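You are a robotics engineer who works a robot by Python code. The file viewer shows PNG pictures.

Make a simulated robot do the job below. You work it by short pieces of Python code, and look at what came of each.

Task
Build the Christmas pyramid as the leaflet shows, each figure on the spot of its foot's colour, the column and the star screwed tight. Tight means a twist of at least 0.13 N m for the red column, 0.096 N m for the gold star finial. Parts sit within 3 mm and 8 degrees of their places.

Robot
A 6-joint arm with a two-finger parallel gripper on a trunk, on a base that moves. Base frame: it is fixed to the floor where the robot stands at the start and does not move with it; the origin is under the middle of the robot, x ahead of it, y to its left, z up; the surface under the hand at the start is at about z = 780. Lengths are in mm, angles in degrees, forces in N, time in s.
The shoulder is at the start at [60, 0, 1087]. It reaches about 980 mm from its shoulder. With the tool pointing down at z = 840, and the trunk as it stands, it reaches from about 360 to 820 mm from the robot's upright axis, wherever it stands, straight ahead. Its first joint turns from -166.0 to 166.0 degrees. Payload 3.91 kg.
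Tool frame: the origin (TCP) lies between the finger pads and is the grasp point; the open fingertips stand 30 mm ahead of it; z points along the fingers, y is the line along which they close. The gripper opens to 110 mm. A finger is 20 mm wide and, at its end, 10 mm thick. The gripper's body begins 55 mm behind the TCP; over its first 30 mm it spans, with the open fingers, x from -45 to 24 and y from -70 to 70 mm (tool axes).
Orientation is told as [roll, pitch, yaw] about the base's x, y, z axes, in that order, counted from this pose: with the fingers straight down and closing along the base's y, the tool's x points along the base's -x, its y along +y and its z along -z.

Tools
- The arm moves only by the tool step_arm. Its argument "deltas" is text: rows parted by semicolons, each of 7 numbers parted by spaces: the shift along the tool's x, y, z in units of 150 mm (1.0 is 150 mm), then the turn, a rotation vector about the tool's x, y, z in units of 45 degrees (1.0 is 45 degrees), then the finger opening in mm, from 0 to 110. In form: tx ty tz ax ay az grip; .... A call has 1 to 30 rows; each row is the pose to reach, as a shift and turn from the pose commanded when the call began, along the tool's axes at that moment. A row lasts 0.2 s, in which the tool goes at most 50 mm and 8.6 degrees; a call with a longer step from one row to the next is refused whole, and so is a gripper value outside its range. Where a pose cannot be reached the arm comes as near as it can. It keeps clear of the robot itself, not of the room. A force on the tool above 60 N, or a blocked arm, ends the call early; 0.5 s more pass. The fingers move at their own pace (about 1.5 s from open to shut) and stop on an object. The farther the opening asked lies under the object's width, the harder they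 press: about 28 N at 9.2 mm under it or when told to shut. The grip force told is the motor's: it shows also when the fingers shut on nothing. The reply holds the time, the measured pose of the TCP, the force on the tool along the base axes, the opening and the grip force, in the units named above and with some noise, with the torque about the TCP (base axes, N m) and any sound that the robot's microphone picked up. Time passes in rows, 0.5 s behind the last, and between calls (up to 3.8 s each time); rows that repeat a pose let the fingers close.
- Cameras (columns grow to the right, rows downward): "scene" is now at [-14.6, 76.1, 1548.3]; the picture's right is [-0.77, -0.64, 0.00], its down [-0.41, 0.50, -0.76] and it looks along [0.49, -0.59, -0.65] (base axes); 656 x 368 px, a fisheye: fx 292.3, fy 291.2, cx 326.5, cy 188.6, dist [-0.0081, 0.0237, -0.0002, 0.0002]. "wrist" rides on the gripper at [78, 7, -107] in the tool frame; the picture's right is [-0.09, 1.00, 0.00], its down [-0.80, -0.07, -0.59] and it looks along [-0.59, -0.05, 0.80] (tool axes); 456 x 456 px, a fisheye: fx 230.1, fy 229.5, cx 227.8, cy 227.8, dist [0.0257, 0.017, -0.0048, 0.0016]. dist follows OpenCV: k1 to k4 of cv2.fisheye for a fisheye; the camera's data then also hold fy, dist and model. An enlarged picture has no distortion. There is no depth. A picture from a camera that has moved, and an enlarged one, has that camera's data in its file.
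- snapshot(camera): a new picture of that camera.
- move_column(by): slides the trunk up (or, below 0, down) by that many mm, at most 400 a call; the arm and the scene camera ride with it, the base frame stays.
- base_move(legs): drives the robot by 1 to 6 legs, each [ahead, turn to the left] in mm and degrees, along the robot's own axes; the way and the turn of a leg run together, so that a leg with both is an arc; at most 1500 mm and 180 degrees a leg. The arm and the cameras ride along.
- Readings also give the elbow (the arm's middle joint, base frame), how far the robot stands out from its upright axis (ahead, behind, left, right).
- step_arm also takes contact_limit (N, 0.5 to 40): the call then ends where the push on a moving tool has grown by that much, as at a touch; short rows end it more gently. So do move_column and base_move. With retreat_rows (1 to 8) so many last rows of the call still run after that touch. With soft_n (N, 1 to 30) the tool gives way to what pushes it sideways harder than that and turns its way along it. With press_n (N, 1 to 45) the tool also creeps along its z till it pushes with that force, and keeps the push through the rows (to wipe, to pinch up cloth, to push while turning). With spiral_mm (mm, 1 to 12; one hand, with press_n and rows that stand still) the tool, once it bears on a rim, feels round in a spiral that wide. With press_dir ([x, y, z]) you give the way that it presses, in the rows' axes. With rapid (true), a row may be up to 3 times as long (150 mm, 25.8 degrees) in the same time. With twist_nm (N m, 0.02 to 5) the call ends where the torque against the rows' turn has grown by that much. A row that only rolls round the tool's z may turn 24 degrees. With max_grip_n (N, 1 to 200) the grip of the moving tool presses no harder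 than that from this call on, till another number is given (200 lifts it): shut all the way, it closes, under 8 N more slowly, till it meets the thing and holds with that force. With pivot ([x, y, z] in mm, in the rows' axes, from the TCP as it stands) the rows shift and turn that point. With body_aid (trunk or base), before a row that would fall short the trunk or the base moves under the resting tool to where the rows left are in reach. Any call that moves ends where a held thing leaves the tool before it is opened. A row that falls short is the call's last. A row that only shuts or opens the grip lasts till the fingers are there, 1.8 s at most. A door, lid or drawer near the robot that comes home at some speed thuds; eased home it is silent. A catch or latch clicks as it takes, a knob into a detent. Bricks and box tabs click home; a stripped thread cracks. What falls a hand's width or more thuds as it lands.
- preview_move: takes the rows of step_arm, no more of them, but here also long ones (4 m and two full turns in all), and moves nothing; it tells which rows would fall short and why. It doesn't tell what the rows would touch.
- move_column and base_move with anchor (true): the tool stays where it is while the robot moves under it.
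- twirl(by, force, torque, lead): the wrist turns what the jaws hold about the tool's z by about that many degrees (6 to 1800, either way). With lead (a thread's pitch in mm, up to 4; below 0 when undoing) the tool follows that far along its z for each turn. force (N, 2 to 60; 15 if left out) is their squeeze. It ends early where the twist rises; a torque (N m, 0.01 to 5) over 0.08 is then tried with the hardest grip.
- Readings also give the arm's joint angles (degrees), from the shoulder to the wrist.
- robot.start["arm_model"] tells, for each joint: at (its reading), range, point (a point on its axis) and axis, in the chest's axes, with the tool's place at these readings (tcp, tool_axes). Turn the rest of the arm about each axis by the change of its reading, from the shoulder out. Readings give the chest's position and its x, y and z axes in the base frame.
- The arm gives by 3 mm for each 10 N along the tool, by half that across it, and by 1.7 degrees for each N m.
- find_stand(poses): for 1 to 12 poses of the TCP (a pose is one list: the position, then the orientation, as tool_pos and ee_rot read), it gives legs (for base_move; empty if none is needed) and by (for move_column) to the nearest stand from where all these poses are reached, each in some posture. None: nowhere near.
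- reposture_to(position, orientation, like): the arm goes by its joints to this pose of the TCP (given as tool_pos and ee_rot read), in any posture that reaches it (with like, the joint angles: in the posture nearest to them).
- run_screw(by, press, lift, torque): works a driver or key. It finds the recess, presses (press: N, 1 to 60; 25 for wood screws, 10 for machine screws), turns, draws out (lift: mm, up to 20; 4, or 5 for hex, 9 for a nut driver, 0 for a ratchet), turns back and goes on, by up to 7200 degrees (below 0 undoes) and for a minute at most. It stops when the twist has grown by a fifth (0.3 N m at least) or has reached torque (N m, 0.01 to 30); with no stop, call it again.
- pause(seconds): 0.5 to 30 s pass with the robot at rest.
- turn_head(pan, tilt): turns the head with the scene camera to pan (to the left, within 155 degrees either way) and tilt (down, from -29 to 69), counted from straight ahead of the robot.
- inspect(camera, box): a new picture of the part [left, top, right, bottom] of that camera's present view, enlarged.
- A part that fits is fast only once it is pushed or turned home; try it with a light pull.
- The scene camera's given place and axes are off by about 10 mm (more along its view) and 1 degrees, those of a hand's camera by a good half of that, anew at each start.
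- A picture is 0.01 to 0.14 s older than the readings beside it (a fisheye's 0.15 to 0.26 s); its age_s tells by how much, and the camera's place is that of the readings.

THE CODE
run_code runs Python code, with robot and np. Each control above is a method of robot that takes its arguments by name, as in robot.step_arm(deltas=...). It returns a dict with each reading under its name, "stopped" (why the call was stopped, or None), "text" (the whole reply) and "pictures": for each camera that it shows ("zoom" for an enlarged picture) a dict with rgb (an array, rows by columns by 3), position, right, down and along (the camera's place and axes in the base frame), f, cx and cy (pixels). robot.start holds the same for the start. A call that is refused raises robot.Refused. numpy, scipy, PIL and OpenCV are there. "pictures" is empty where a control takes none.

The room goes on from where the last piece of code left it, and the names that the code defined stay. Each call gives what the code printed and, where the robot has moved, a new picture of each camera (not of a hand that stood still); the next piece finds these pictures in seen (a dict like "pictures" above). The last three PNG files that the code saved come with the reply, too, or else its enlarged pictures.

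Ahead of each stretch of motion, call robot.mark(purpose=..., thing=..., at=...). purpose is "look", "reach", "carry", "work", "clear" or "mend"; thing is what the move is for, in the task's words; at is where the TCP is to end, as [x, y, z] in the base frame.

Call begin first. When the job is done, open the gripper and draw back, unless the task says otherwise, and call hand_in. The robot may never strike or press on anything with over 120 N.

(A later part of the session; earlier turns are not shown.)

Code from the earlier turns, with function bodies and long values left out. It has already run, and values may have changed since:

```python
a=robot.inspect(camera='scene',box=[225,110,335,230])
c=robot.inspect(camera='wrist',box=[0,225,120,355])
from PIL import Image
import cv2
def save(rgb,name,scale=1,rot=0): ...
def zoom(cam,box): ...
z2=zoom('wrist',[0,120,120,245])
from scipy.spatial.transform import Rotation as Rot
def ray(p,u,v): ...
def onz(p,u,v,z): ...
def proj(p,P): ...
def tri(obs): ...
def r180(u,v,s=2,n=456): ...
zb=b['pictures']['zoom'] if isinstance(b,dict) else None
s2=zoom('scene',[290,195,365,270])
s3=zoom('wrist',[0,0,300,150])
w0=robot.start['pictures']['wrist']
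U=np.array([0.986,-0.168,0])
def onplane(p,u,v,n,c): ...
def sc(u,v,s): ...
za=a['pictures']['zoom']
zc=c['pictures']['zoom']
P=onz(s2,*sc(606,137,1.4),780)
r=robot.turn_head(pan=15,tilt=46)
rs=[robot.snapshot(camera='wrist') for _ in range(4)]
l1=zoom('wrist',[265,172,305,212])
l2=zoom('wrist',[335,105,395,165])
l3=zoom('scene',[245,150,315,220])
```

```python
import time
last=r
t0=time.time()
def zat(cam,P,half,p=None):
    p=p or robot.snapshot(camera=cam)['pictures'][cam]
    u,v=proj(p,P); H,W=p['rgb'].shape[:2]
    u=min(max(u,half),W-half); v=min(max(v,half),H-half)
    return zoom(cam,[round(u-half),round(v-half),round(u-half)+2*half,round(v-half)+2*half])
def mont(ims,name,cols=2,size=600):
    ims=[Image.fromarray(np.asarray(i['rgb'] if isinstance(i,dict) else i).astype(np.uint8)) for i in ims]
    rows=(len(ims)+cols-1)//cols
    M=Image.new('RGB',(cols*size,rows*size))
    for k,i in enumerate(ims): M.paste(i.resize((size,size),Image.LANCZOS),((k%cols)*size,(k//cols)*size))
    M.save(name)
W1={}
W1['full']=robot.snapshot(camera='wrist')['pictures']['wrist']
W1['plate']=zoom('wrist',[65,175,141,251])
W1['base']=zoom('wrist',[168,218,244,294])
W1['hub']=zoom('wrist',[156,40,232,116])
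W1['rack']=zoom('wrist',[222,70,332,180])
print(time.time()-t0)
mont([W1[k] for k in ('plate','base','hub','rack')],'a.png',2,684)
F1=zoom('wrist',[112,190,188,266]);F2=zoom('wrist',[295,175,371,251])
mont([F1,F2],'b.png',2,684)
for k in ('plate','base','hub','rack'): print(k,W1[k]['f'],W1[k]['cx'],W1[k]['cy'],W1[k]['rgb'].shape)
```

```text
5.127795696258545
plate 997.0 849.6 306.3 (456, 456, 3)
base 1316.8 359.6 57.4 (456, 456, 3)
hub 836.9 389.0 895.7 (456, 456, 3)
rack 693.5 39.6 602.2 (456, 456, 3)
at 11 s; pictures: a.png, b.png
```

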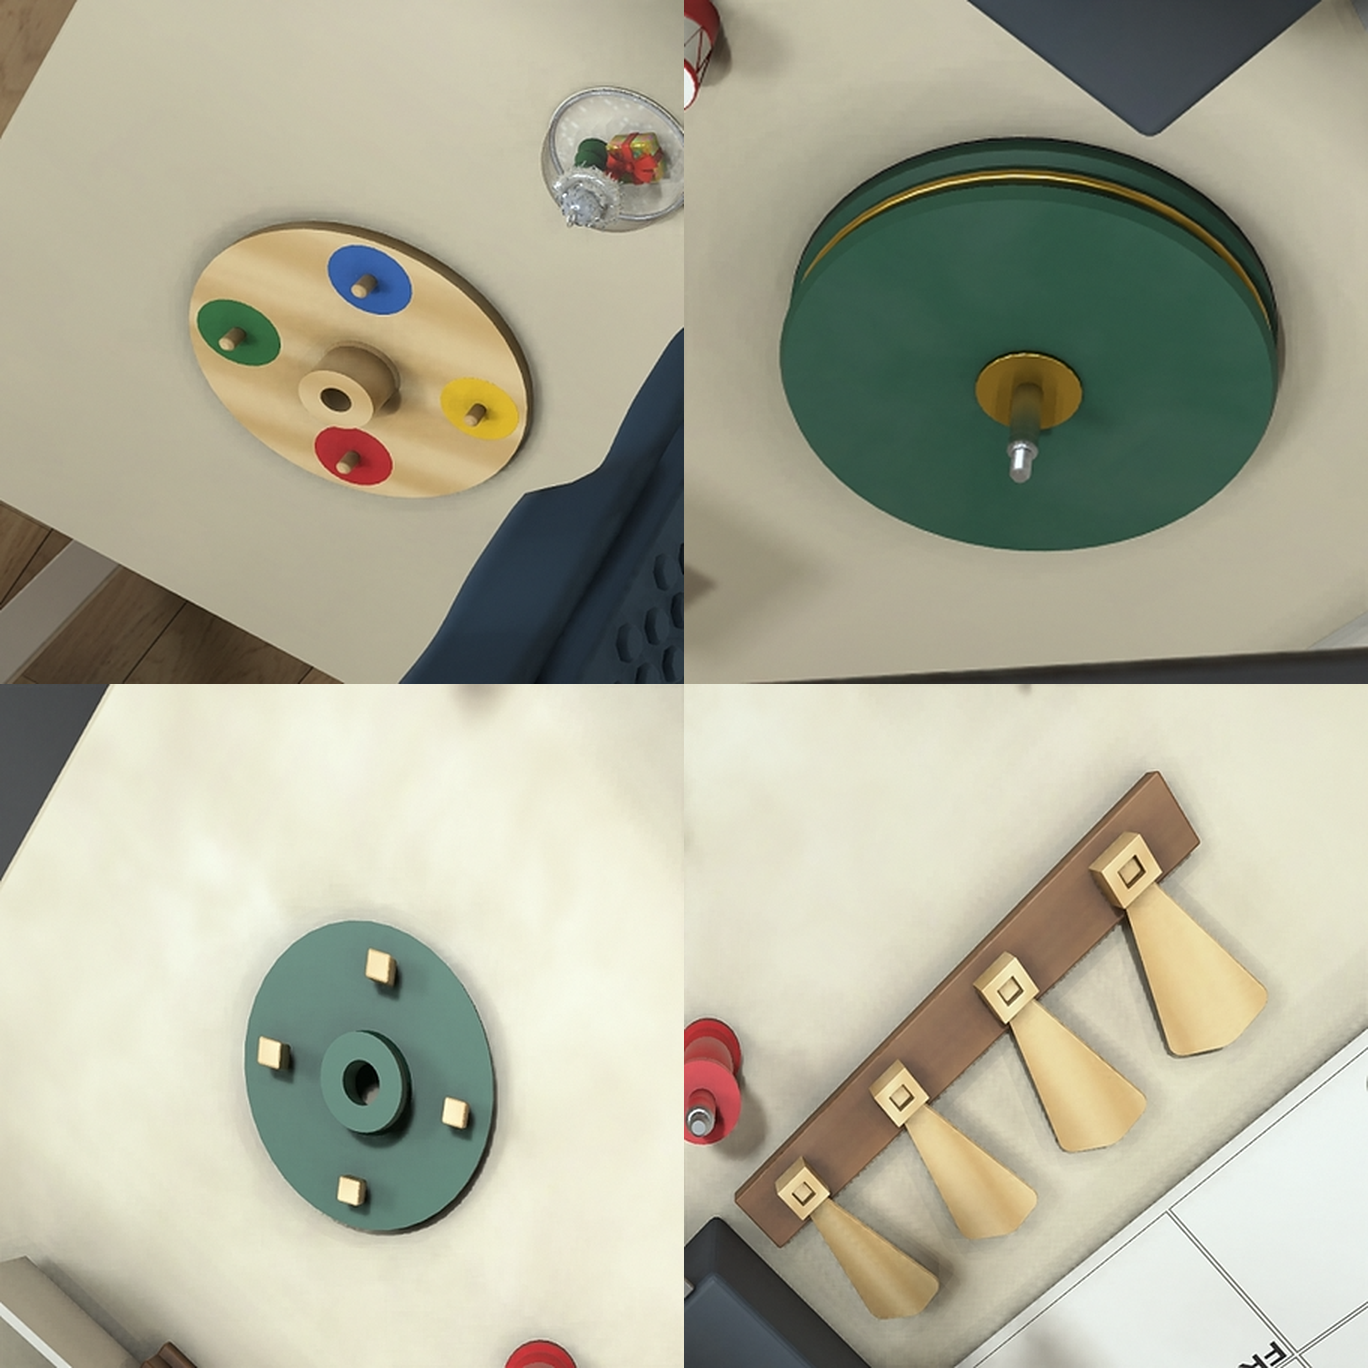

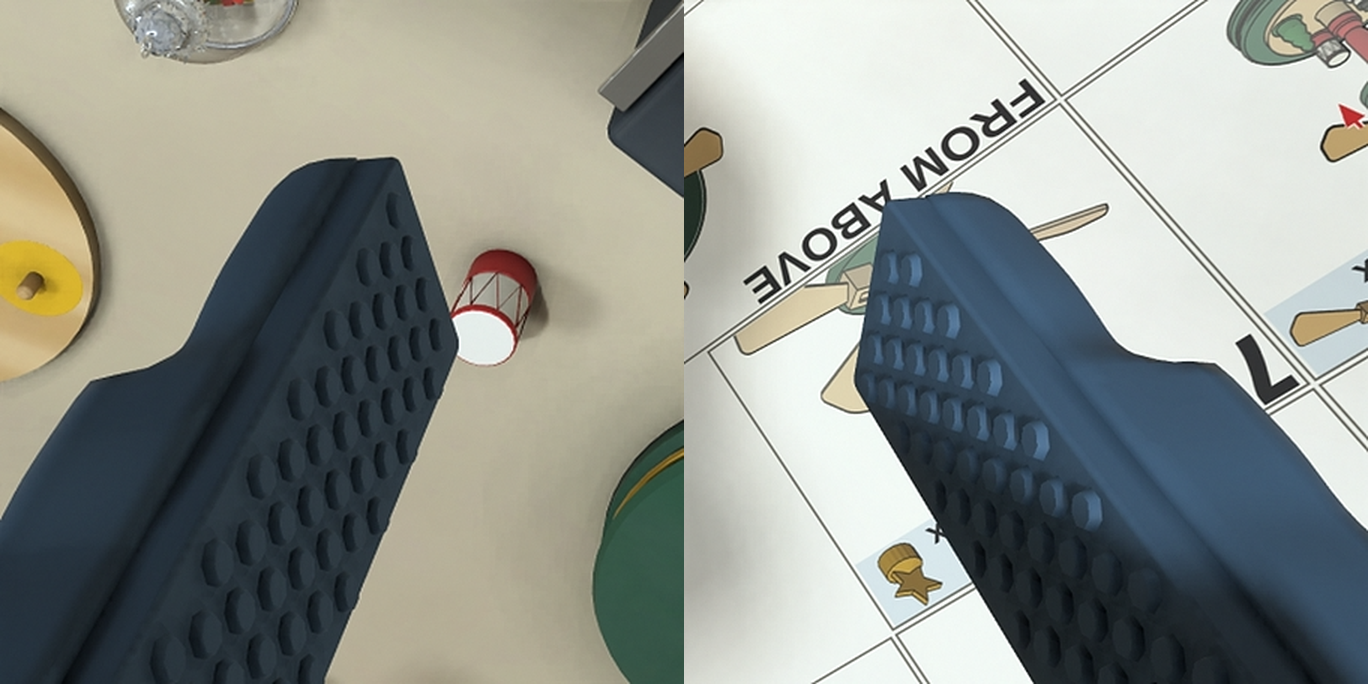

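```python
np.set_printoptions(precision=2,suppress=True,linewidth=160)
R0=np.diag([-1.,1,-1])
def Rtool(rpy): return Rot.from_euler('xyz',rpy,degrees=True).as_matrix()@R0
def rpy_of(R): return Rot.from_matrix(R@R0).as_euler('xyz',degrees=True)
def camR(p):
    M=np.stack([p['right'],p['down'],p['along']],1).astype(float)
    u,_,vt=np.linalg.svd(M); return u@vt
LOG=[]
def logrd(r,p):
    R=Rtool(r['ee_rot']); LOG.append((R.T@(p['position']-np.array(r['tool_pos'])),R.T@camR(p)))
    print('cam in tool',LOG[-1][0],Rot.from_matrix(LOG[-1][1]).as_rotvec(degrees=True))
logrd(robot.start,w0); logrd(last,W1['full'])
Rct=LOG[0][1]; tct=np.array([78,6.7,-106.7])
def intool(p):
    q=dict(p); q['position']=tct; q['right'],q['down'],q['along']=Rct.T; return q
for F,uv in [(F1,(398,158)),(F1,(459,347)),(F2,(886-684,201)),(F2,(855-684,385))]:
    print(onz(intool(F),*sc(*uv,1.5),30))
S1={}
S1['full']=robot.snapshot(camera='scene')['pictures']['scene']
print({k:v for k,v in S1['full'].items() if k!='rgb'})
S1['plate']=zoom('scene',[405,205,467,267]); S1['base']=zoom('scene',[343,165,405,227]); S1['mid']=zoom('scene',[295,250,365,320]); S1['left']=zoom('scene',[150,275,230,355])
mont([S1[k] for k in ('plate','base','mid','left')],'a.png',2,656)
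```

```text
cam in tool [  78.6    6.7 -104.9] [-27.55 -30.13  91.48]
cam in tool [  76.66    6.3  -107.15] [-27.45 -30.17  91.62]
[  1.7  -52.79  30.  ]
[-18.89 -52.92  30.  ]
[ 2.3  64.61 30.  ]
[-18.34  64.86  30.  ]
{'position': array([ 130.5, -199.4, 1538.8]), 'right': array([-0.56, -0.83,  0.  ]), 'down': array([-0.6 ,  0.4 , -0.69]), 'along': array([ 0.58, -0.39, -0.72]), 'f': 292.3, 'cx': 326.5, 'cy': 188.6, 'fy': 291.2, 'dist': array([-0.01,  0.02, -0.  ,  0.  ]), 'model': 'fisheye', 'age_s': 0.227}
at 11 s; pictures: a.png
```

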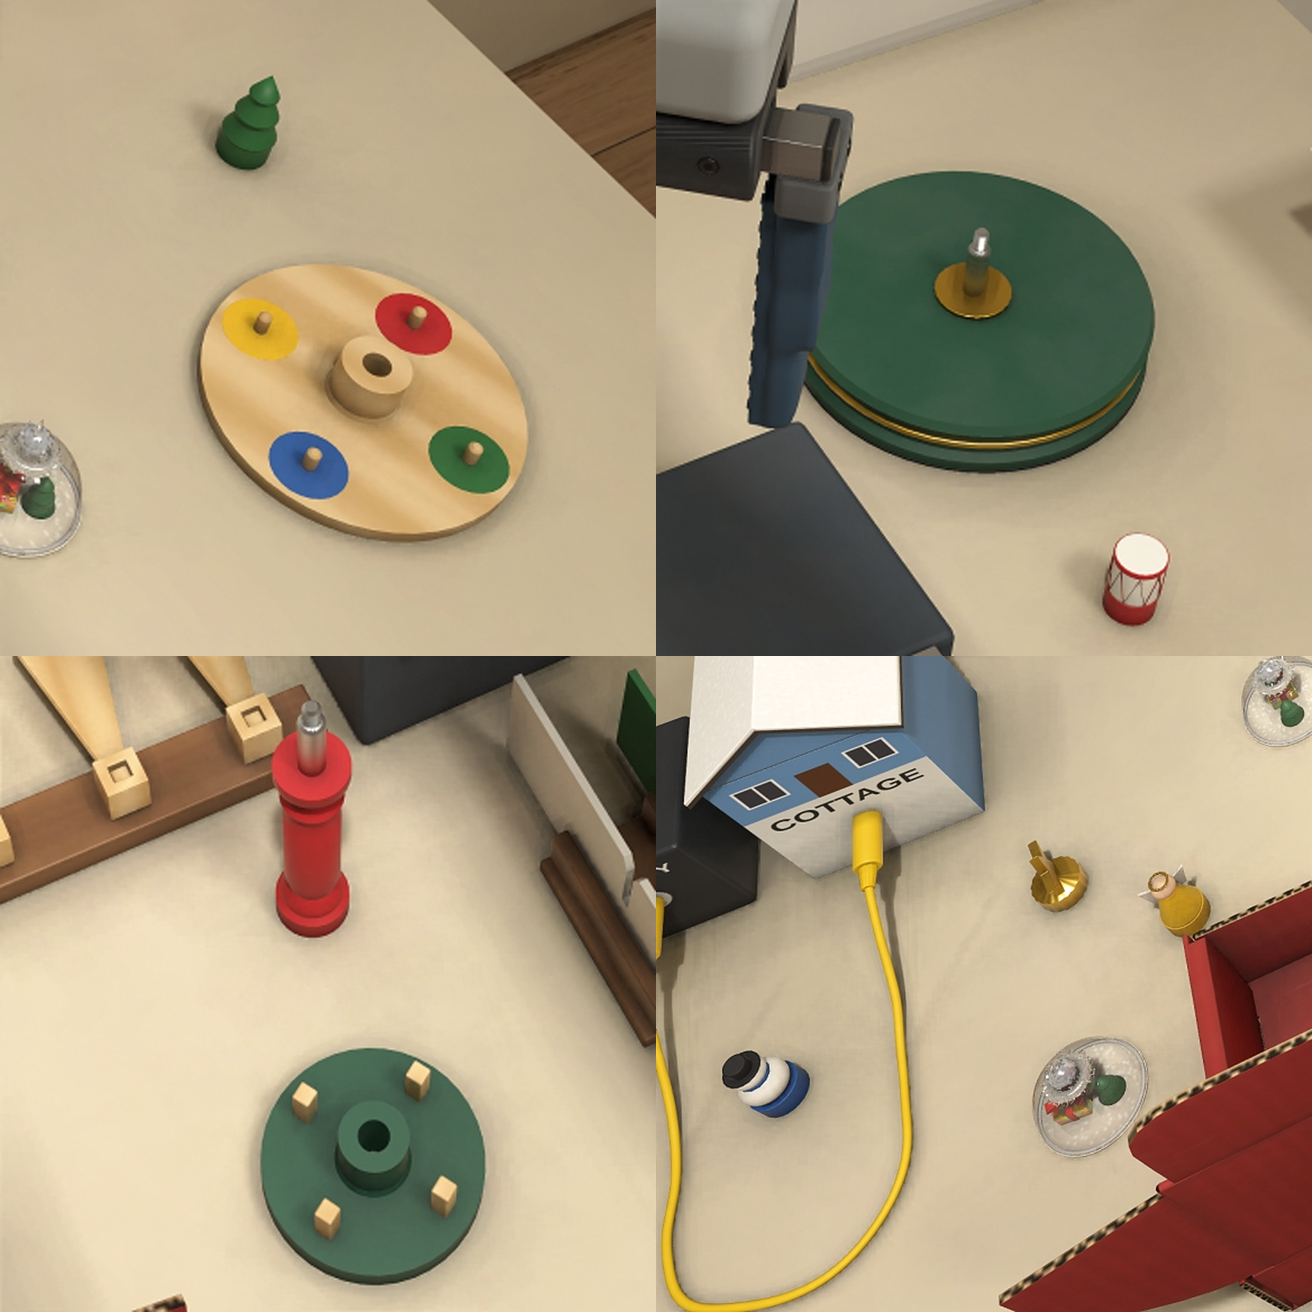

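```python
def fixcam(p,dt,dr=np.zeros(3)):
    # dt, dr in nominal camera axes
    Rn=camR(p); q=dict(p); q['position']=np.array(p['position'],float)+Rn@dt
    q['right'],q['down'],q['along']=(Rn@Rot.from_rotvec(dr).as_matrix()).T; return q
DT=Rct.T@np.array([4.7,-5.9,5.0]); DR=np.zeros(3)
C=lambda p: fixcam(p,DT,DR)
print('boss top',tri([(C(W1['plate']),*sc(336,399,1.5)),(S1['plate'],377,364)]))
for nm,a_,b_ in [('blue',(369,280),(309,465)),('green',(238,332),(469,460)),('red',(354,456),(413,323)),('yellow',(480,408),(260,329))]:
    print(nm,tri([(C(W1['plate']),*sc(*a_,1.5)),(S1['plate'],*b_)]),onz(C(W1['plate']),*sc(*a_,1.5),785),onz(S1['plate'],*b_,785))
print('pin',tri([(C(W1['base']),*sc(1021-684,474,1.5)),(S1['base'],982-656,234)]))
print('washer',tri([(C(W1['base']),*sc(1029-684,391,1.5)),(S1['base'],973-656,290)]))
print('hub boss',tri([(C(W1['hub']),*sc(362,1080-684,1.5)),(S1['mid'],374,1136-656)]),onz(C(W1['hub']),*sc(362,1080-684,1.5),802))
print('drum top',tri([(C(F1),*sc(485,336,1.5)),(S1['base'],1141-656,554)]))
print('tree',onz(S1['plate'],242,150,780))
def mosaic(boxes): return [zoom('wrist',b) for b in boxes]
BOX=[[x,y,x+114,y+114] for y in (10,100,180) for x in (20,120,220,320)]
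VIEWS=[]
VIEWS.append(dict(name='v1',full=W1['full'],tiles=mosaic(BOX),rd=last))
```

```text
boss top (array([ 324.36, -771.01,  803.94]), [0.89, 0.89])
blue (array([ 315.16, -733.49,  784.14]), [0.91, 0.91]) [ 315.46 -733.9   785.  ] [ 314.58 -731.81  785.  ]
green (array([ 284.94, -780.01,  786.06]), [0.8, 0.8]) [ 284.74 -782.1   785.  ] [ 284.82 -779.86  785.  ]
red (array([ 333.45, -809.65,  786.92]), [1.28, 1.28]) [ 333.41 -813.38  785.  ] [ 333.29 -809.68  785.  ]
yellow (array([ 363.5 , -763.19,  784.37]), [1.33, 1.33]) [ 363.9  -764.32  785.  ] [ 362.62 -761.15  785.  ]
pin (array([ 616.84, -721.16,  842.42]), [3.88, 3.88])
washer (array([ 618.27, -723.53,  806.79]), [3.75, 3.75])
hub boss (array([ 361.51, -380.44,  794.23]), [2.05, 2.05]) [ 363.21 -377.95  802.  ]
drum top (array([ 478.86, -688.98,  802.22]), [1.83, 1.83])
tree [ 424.88 -823.24  780.  ]
at 11 s; pictures: 045_zoom.png, 046_zoom.png, 047_zoom.png
```

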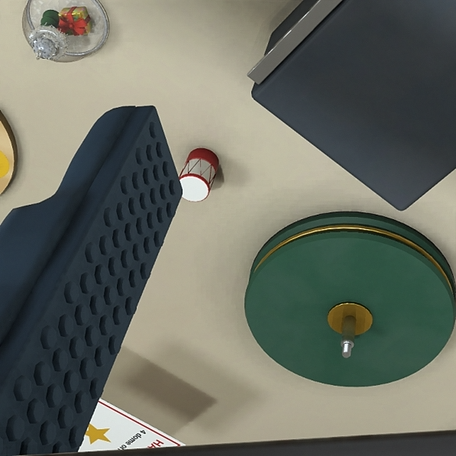

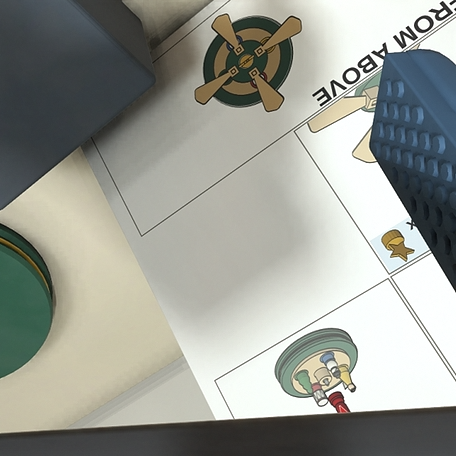

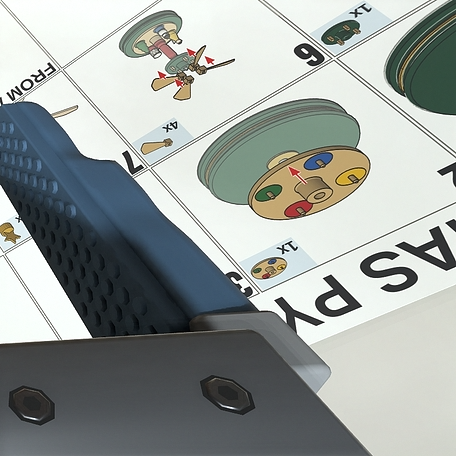

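```python
from scipy.interpolate import CubicSpline
class St: pass
st=St(); st.p=np.array([467.6,-407.05,1131.15]); st.R=Rtool([0,0,-48.7]); st.g=110; st.last=last
HIST=[]
def rows_text(poses,p0=None,Rr=None):
    p0=st.p if p0 is None else p0; Rr=st.R if Rr is None else Rr
    out=[]
    for p,R,g in poses:
        d=Rr.T@(np.asarray(p)-p0)/150; a=Rot.from_matrix(Rr.T@R).as_rotvec(degrees=True)/45
        out.append(' '.join('%.5f'%v for v in [*d,*a])+' %.1f'%g)
    return '; '.join(out)
def plan(pts,yaw=None,g=None,vmax=44,wmax=8.0,rad=60,gspan=(0.0,0.8),yspan=(0,1),acc=3,R1=None,nmin=2):
    """rounded polyline from the commanded pose through pts; eased speed; yaw and opening change on the way"""
    P=[st.p.copy()]+[np.array(p,float) for p in pts]
    D=[P[0]]
    for i in range(1,len(P)-1):
        a,b,c=P[i-1],P[i],P[i+1]; la=np.linalg.norm(b-a); lc=np.linalg.norm(c-b)
        ra=min(rad,la*(0.5 if i>1 else 0.8)); rc=min(rad,lc*(0.5 if i<len(P)-2 else 0.8))
        s=b+(a-b)/la*ra; e=b+(c-b)/lc*rc
        for t in np.linspace(0,1,20): D.append((1-t)**2*s+2*t*(1-t)*b+t*t*e)
    D.append(P[-1]); D=np.array(D)
    S=np.r_[0,np.cumsum(np.linalg.norm(np.diff(D,axis=0),axis=1))]; L=S[-1]
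    y0=rpy_of(st.R)[2]
    if R1 is None: R1=st.R if yaw is None else Rtool([0,0,yaw])
    rv=Rot.from_matrix(R1@st.R.T).as_rotvec(degrees=True)
    if yaw is not None and abs(yaw-y0)>180 and abs(yaw-y0)<270 and False: pass
    ang=np.linalg.norm(rv); g1=st.g if g is None else g
    for n in range(nmin,200):
        w=np.array([min(1,(k+0.7)/acc,(n-k-0.3)/acc) for k in range(n)]); s=np.cumsum(w)/w.sum()
        f=np.clip((s-yspan[0])/(yspan[1]-yspan[0]),0,1)
        if np.max(np.diff(np.r_[0,s]))*L<=vmax and np.max(np.diff(np.r_[0,f]))*ang<=wmax: break
    out=[]
    for sk,fk in zip(s,f):
        p=np.array([np.interp(sk*L,S,D[:,j]) for j in range(3)]) if L>1e-6 else P[-1]
        gf=np.clip((sk-gspan[0])/(gspan[1]-gspan[0]),0,1)
        out.append((p,Rot.from_rotvec(rv*fk,degrees=True).as_matrix()@st.R,st.g+(g1-st.g)*gf))
    return out
def brief(r):
    print('t',r['time_s'],'pos',r['tool_pos'],'rot',r['ee_rot'],'F',r['contact_force'],'T',r['torque'],'w',r['gripper_width'],'gf',r['grip_force'],'stopped',r['stopped'])
    known={'time_s','tool_pos','ee_rot','contact_force','torque','gripper_width','grip_force','joint angles','elbow','trunk travel left (down, up)','robot x, y, heading','stands out','chest position','chest axes','head pan, tilt'}
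    for l in r['text'].split('\n'):
        if l.split(':')[0] not in known: print('  >',l)
def run(poses,**kw):
    assert len(poses)<=30,len(poses)
    r=robot.step_arm(deltas=rows_text(poses),**kw)
    st.p,st.R,st.g=np.array(poses[-1][0],float),poses[-1][1],poses[-1][2]; st.last=r
    brief(r); print('  cmd',st.p,rpy_of(st.R),'meas-cmd',np.array(r['tool_pos'])-st.p,'q',r['joint angles'])
    HIST.append((st.p.copy(),st.R.copy(),r))
    return r
def prev(poses):
    r=robot.preview_move(deltas=rows_text(poses)); print(len(poses),'rows:',r['text'][:400])
ps=plan([[324.3,-771,930],[324.3,-771,868]],yaw=-77,g=42,rad=80)
prev(ps)
robot.mark(purpose='reach',thing='turntable plate',at=[324,-771,818])
r=run(ps)
print(r['text'])
logrd(r,r['pictures']['wrist'])
```

```text
14 rows: every row is in reach
t 14.0 pos [323.8, -771.4, 866.2] rot [0.2, 0.2, -77.2] F [0.7, -0.9, 0.2] T [0.02, -0.02, -0.02] w 42.3 gf 0.1 stopped None
  > joints allow a turn about the tool's z of: [150.0, -190.0]
  cmd [ 324.3 -771.   868. ] [  0.   0. -77.] meas-cmd [-0.5 -0.4 -1.8] q [6.7, 40.2, 0.0, 108.4, 0.8, 31.5, 21.1]
time_s: 14.0
tool_pos: [323.8, -771.4, 866.2]
ee_rot: [0.2, 0.2, -77.2]
contact_force: [0.7, -0.9, 0.2]
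torque: [0.02, -0.02, -0.02]
gripper_width: 42.3
grip_force: 0.1
joint angles: [6.7, 40.2, 0.0, 108.4, 0.8, 31.5, 21.1]
elbow: [197.2, -586.1, 1367.9]
joints allow a turn about the tool's z of: [150.0, -190.0]
trunk travel left (down, up): [-512.0, 98.0]
robot x, y, heading: [-4.3, -306.1, -48.8]
stands out: [620.0, 260.0, 263.0, 263.0]
chest position: [-7.2, -305.0, 1086.6]
chest axes: [[0.6598, -0.7515, -0.0003], [0.7515, 0.6598, 0.0001], [0.0002, -0.0003, 1.0]]
head pan, tilt: [14.9, 46.0]
Traceback (most recent call last):
  File "code12", line 58, in <module>
    logrd(r,r['pictures']['wrist'])
            ~~~~~~~~~~~~~^^^^^^^^^
KeyError: 'wrist'
at 14 s; pictures: scene, wrist
```

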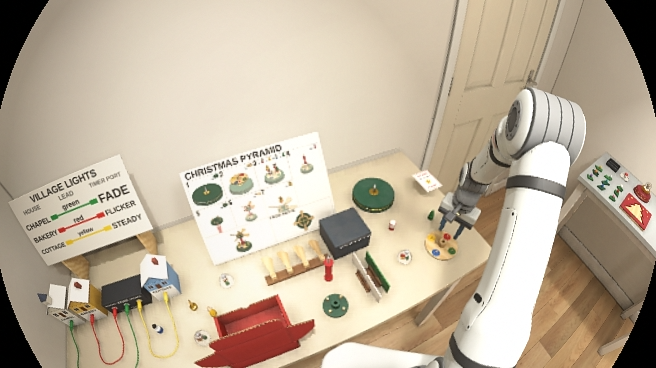

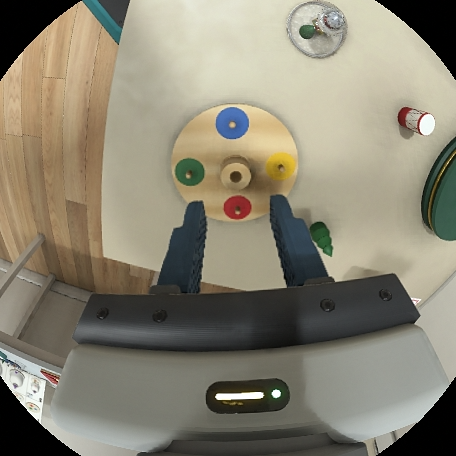

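```python
def snap(c='wrist'): return robot.snapshot(camera=c)['pictures'][c]
W2={'full':snap()}
logrd(st.last,W2['full'])
W2['plate']=zoom('wrist',[164,95,304,235]); W2['boss']=zoom('wrist',[198,135,274,211])
W2['fl']=zoom('wrist',[150,195,250,295]); W2['fr']=zoom('wrist',[240,190,340,290])
W2['drum']=zoom('wrist',[378,82,454,158]); W2['tree']=zoom('wrist',[285,200,361,276])
VIEWS.append(dict(name='v2',full=W2['full'],tiles=mosaic(BOX),rd=st.last))
mont([W2[k] for k in ('plate','boss','fl','fr')],'a.png',2,684)
mont([W2[k] for k in ('drum','tree')],'b.png',2,684)
l3=zoom('scene',[255,150,325,220]); save(l3['rgb'],'c.png',1.5)
```

```text
cam in tool [  77.37    7.2  -106.61] [-27.79 -30.02  91.43]
at 14 s; pictures: a.png, b.png, c.png
```

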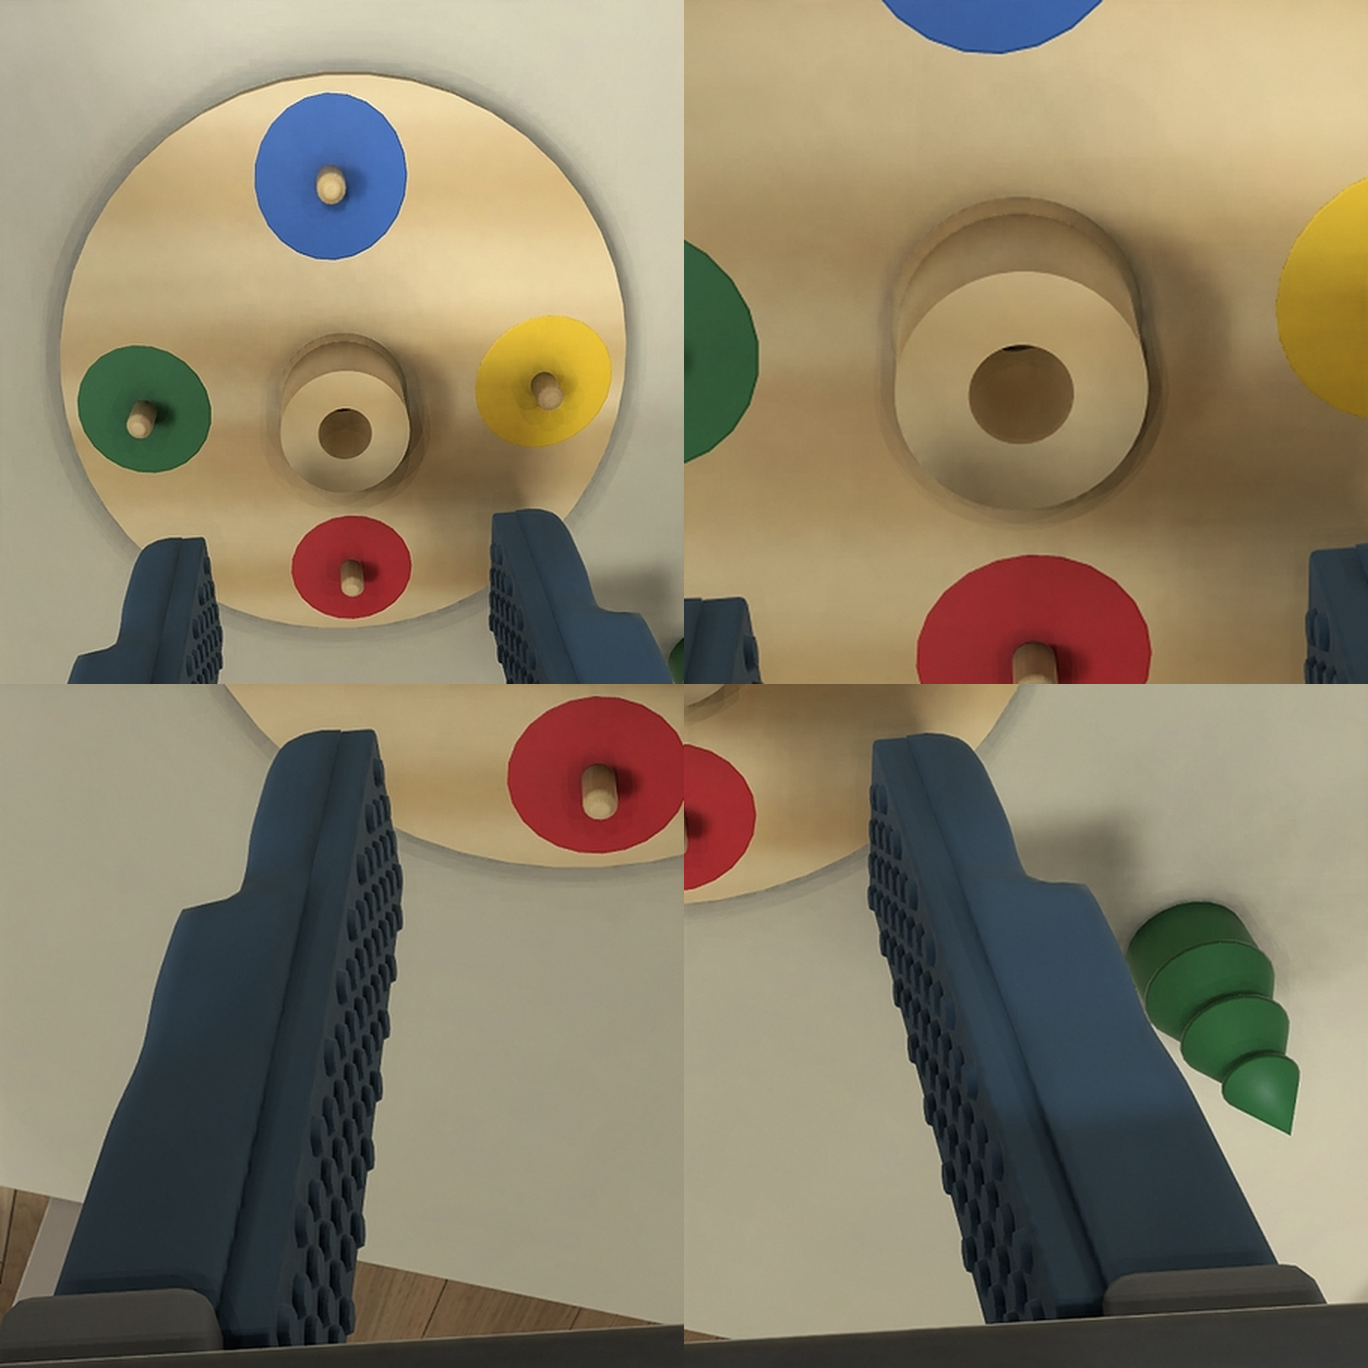

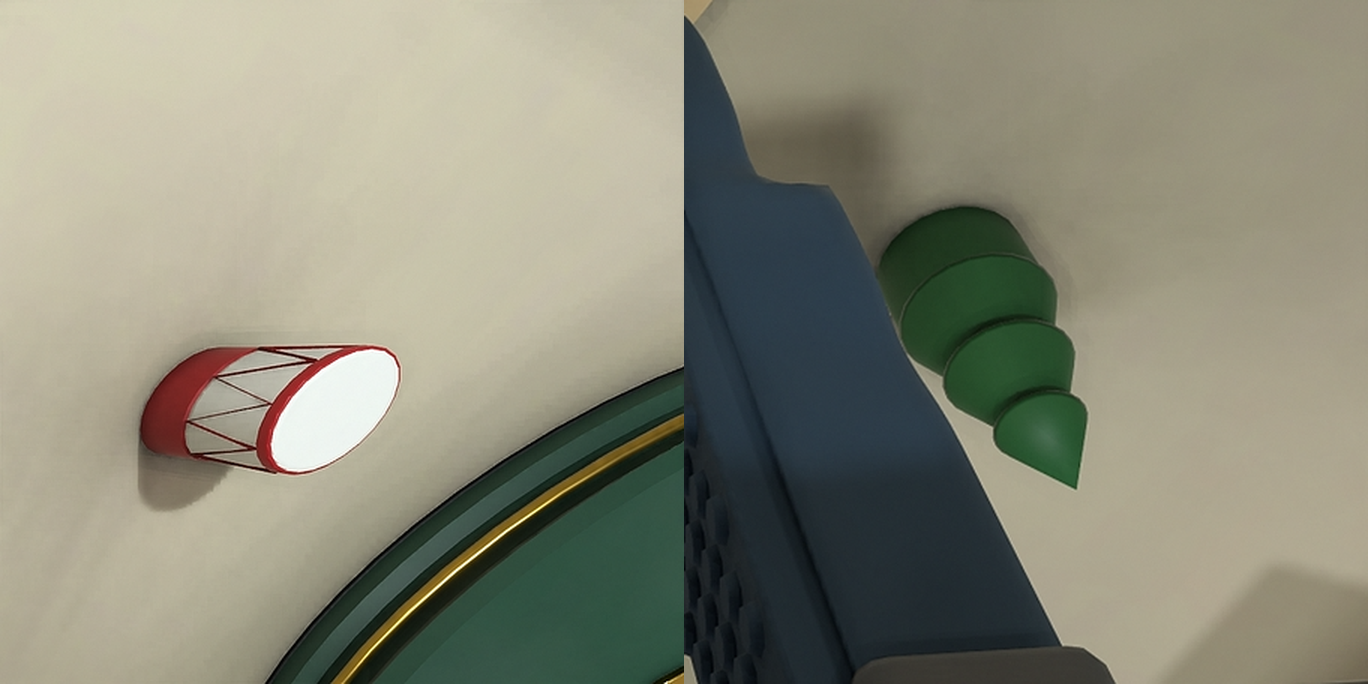

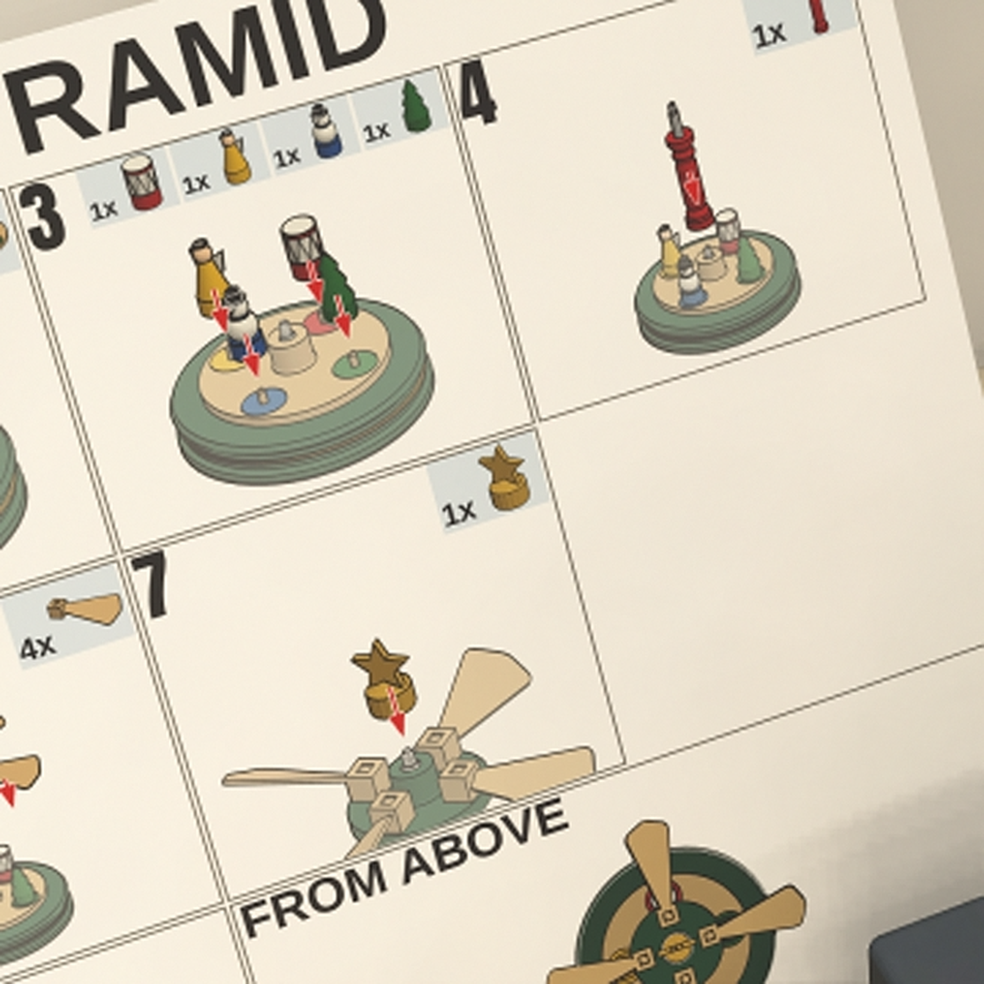

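```python
from scipy.optimize import least_squares
from scipy.ndimage import map_coordinates, gaussian_filter
def rays(p,uv):
    uv=np.atleast_2d(np.asarray(uv,float))
    if p.get('model')=='fisheye': return np.array(p['position'],float),np.array([ray(p,*q)[1] for q in uv])
    c=np.c_[(uv[:,0]-p['cx'])/p['f'],(uv[:,1]-p['cy'])/p['f'],np.ones(len(uv))]
    d=c@np.stack([p['right'],p['down'],p['along']]); return np.array(p['position'],float),d/np.linalg.norm(d,axis=1)[:,None]
def onzs(p,uv,z):
    o,d=rays(p,uv); return o+d*((z-o[2])/d[:,2])[:,None]
def circ(c,r,a0=0,a1=360,n=72):
    t=np.radians(np.linspace(a0,a1,n,endpoint=(a1-a0)<360)); return np.array(c,float)+r*np.c_[np.cos(t),np.sin(t),0*t]
def edges_along(p,uv,nrm,w=6,minmag=3,sig=0.8):
    im=p.get('_f')
    if im is None: im=gaussian_filter(p['rgb'].astype(float),(sig,sig,0))
    s=np.arange(-w,w+.01,0.25); out=[];H,W=im.shape[:2]
    for q,n in zip(uv,nrm):
        pts=q+s[:,None]*n
        if pts.min()<1 or pts[:,0].max()>W-2 or pts[:,1].max()>H-2: continue
        pr=np.stack([map_coordinates(im[...,c],[pts[:,1],pts[:,0]],order=1) for c in range(3)],1)
        g=np.linalg.norm(np.gradient(gaussian_filter(pr,(1.5,0)),0.25,axis=0),axis=1); k=int(np.argmax(g))
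        if g[k]<minmag or k<2 or k>len(s)-3: continue
        dk=0.5*(g[k-1]-g[k+1])/(g[k-1]-2*g[k]+g[k+1]-1e-9); out.append(q+(s[k]+dk*0.25)*n)
    return np.array(out).reshape(-1,2)
def fitcirc(p,c,r,arcs=((0,360),),ws=(8,4,2.5),fixr=False,n=90,minmag=3):
    c=np.array(c,float); z=c[2]
    for w in ws:
        E=[]
        for a0,a1 in arcs:
            m=max(6,int(n*(a1-a0)/360)); uv=proj(p,circ(c,r,a0,a1,m)); uv2=proj(p,circ(c,r,a0+.1,a1+.1,m))
            t=uv2-uv; t/=np.linalg.norm(t,axis=1)[:,None]; E.append(edges_along(p,uv,np.c_[t[:,1],-t[:,0]],w,minmag))
        E=np.vstack(E); X=onzs(p,E,z)[:,:2]
        px=np.linalg.norm(c-p['position'])/p['f']
        f=lambda x: np.linalg.norm(X-x[:2],axis=1)-(r if fixr else x[2])
        s=least_squares(f,[c[0],c[1],r],loss='cauchy',f_scale=px*0.6); c[:2]=s.x[:2]
        if not fixr: r=s.x[2]
    ok=np.abs(s.fun)<px*1.2
    return dict(c=c,r=r,E=E[ok],n=int(ok.sum()),rms=float(np.sqrt(np.mean(s.fun[ok]**2))))
def draw(p,curves=(),pts=(),scale=2):
    im=cv2.resize(np.ascontiguousarray(p['rgb']).astype(np.uint8),None,fx=scale,fy=scale,interpolation=cv2.INTER_CUBIC)
    for Cv in curves:
        uv=(proj(p,Cv)+.5)*scale-.5
        for q in uv: cv2.circle(im,(int(q[0]*16),int(q[1]*16)),12,(255,0,255),-1,cv2.LINE_AA,4)
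    for E in pts:
        for q in (np.atleast_2d(E)+.5)*scale-.5: cv2.circle(im,(int(q[0]*16),int(q[1]*16)),12,(0,255,255),-1,cv2.LINE_AA,4)
    return im
CO=[]  # (name, picture, edge points)
def addc(nm,p,uv,z,r,s=1.5,**k):
    q=C(p); f=fitcirc(q,onz(q,*sc(*uv,s),z),r,**k); print(nm,f['c'],round(f['r'],2),f['n'],round(f['rms'],3)); CO.append((nm,p,f['E'])); return f
fs1=[addc(n,W1['plate'],uv,785,13.5) for n,uv in [('blue',(369,280)),('green',(238,332)),('red',(354,456)),('yellow',(480,408))]]
fs1+=[addc('hole',W1['plate'],(336,399),802,4.6,ws=(4,3,2)),addc('boss',W1['plate'],(336,399),802,11,ws=(4,3,2))]
fs2=[addc(n,W2['plate'],uv,785,13.5) for n,uv in [('blue',(331,177)),('green',(144,409)),('red',(352,567)),('yellow',(543,381))]]
fs2+=[addc('hole',W2['plate'],(345,433),802,4.6,ws=(4,3,2)),addc('boss',W2['plate'],(345,433),802,11,ws=(4,3,2))]
f3=addc('drumtop',F1,(485,336),810,9.5,ws=(5,3,2));f4=addc('drumtop',W2['drum'],(334,410),810,9.5,ws=(6,3,2))
fs2+=[addc('rim',W2['plate'],(345,400),785,56,ws=(10,4,2))]
mont([draw(C(W1['plate']),pts=[f['E'] for f in fs1]),draw(C(W2['plate']),pts=[f['E'] for f in fs2]),draw(C(F1),pts=[f3['E']]),draw(C(W2['drum']),pts=[f4['E']])],'a.png',2,684)
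```

```text
blue [ 315.65 -733.77  785.  ] 13.58 90 0.074
green [ 284.99 -782.26  785.  ] 13.59 90 0.076
red [ 333.16 -813.4   785.  ] 13.59 87 0.145
yellow [ 363.83 -764.75  785.  ] 13.64 90 0.08
hole [ 324.05 -774.48  802.  ] 5.0 90 0.049
boss [ 324.08 -774.47  802.  ] 12.18 84 0.174
blue [ 315.82 -724.15  785.  ] 13.09 90 0.035
green [ 285.75 -770.39  785.  ] 13.11 90 0.037
red [ 332.01 -800.69  785.  ] 13.14 90 0.043
yellow [ 362.14 -754.33  785.  ] 13.15 90 0.037
hole [ 323.88 -762.47  802.  ] 4.88 90 0.029
boss [ 323.88 -762.47  802.  ] 11.74 88 0.055
drumtop [ 477.42 -686.35  810.  ] 9.71 73 0.122
drumtop [ 472.56 -679.47  810.  ] 9.39 90 0.033
rim [ 323.94 -762.41  785.  ] 54.59 80 0.07
at 14 s; pictures: a.png
```

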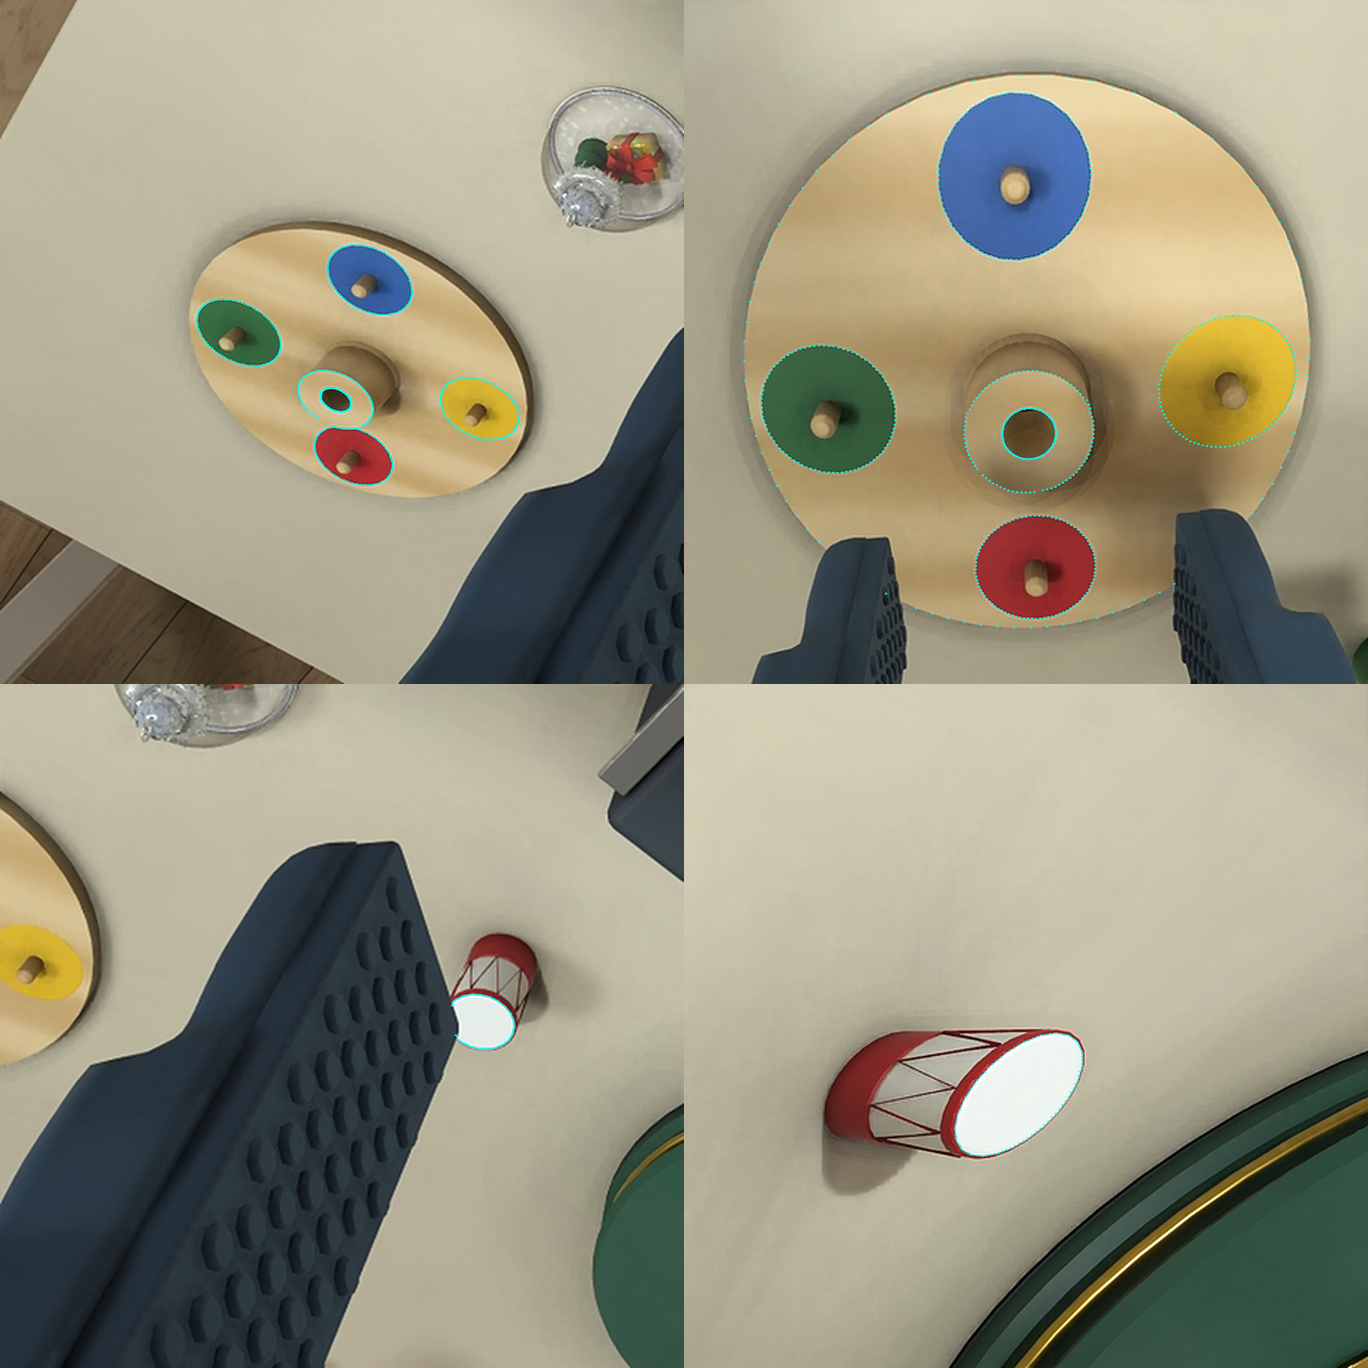

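```python
def mean_mount():
    Rm=Rot.from_matrix(np.array([l[1] for l in LOG])).mean().as_matrix(); return Rm
Rct=mean_mount(); tct=np.array([77.7,6.8,-106.7])
# finger features: name, side, opening, picture, uv(montage px /1.5)
FO=[('near',-1,110.1,F1,(398,158)),('far',-1,110.1,F1,(459,347)),('near',1,110.1,F2,(202,201)),('far',1,110.1,F2,(171,385)),
    ('near',-1,42.2,W2['fl'],(376,47)),('far',-1,42.2,W2['fl'],(402,191)),('near',1,42.2,W2['fr'],(189,58)),('far',1,42.2,W2['fr'],(184,209)),
    ('step',-1,110.1,F1,(91,381)),('step',1,110.1,F2,(532,364)),('step',-1,42.2,W2['fl'],(182,227)),('step',1,42.2,W2['fr'],(402,201)),
    ('seam',-1,110.1,F1,(356,158)),('seam',1,110.1,F2,(241,196)),('seam',-1,42.2,W2['fl'],(340,47)),('seam',1,42.2,W2['fr'],(223,53))]
ims=[]
for nm,s_,w_,p,uv in FO:
    u,v=sc(*uv,1.5); big=cv2.resize(p['rgb'],None,fx=8,fy=8,interpolation=cv2.INTER_CUBIC)
    U8,V8=int((u+.5)*8),int((v+.5)*8); cr=big[V8-150:V8+150,U8-150:U8+150].copy()
    cr=(255*(cr/255.)**0.6).astype(np.uint8)
    cv2.drawMarker(cr,(150,150),(255,0,0),cv2.MARKER_CROSS,14,1); ims.append(cr)
mont(ims,'a.png',4,300)
```

```text
at 14 s; pictures: a.png
```

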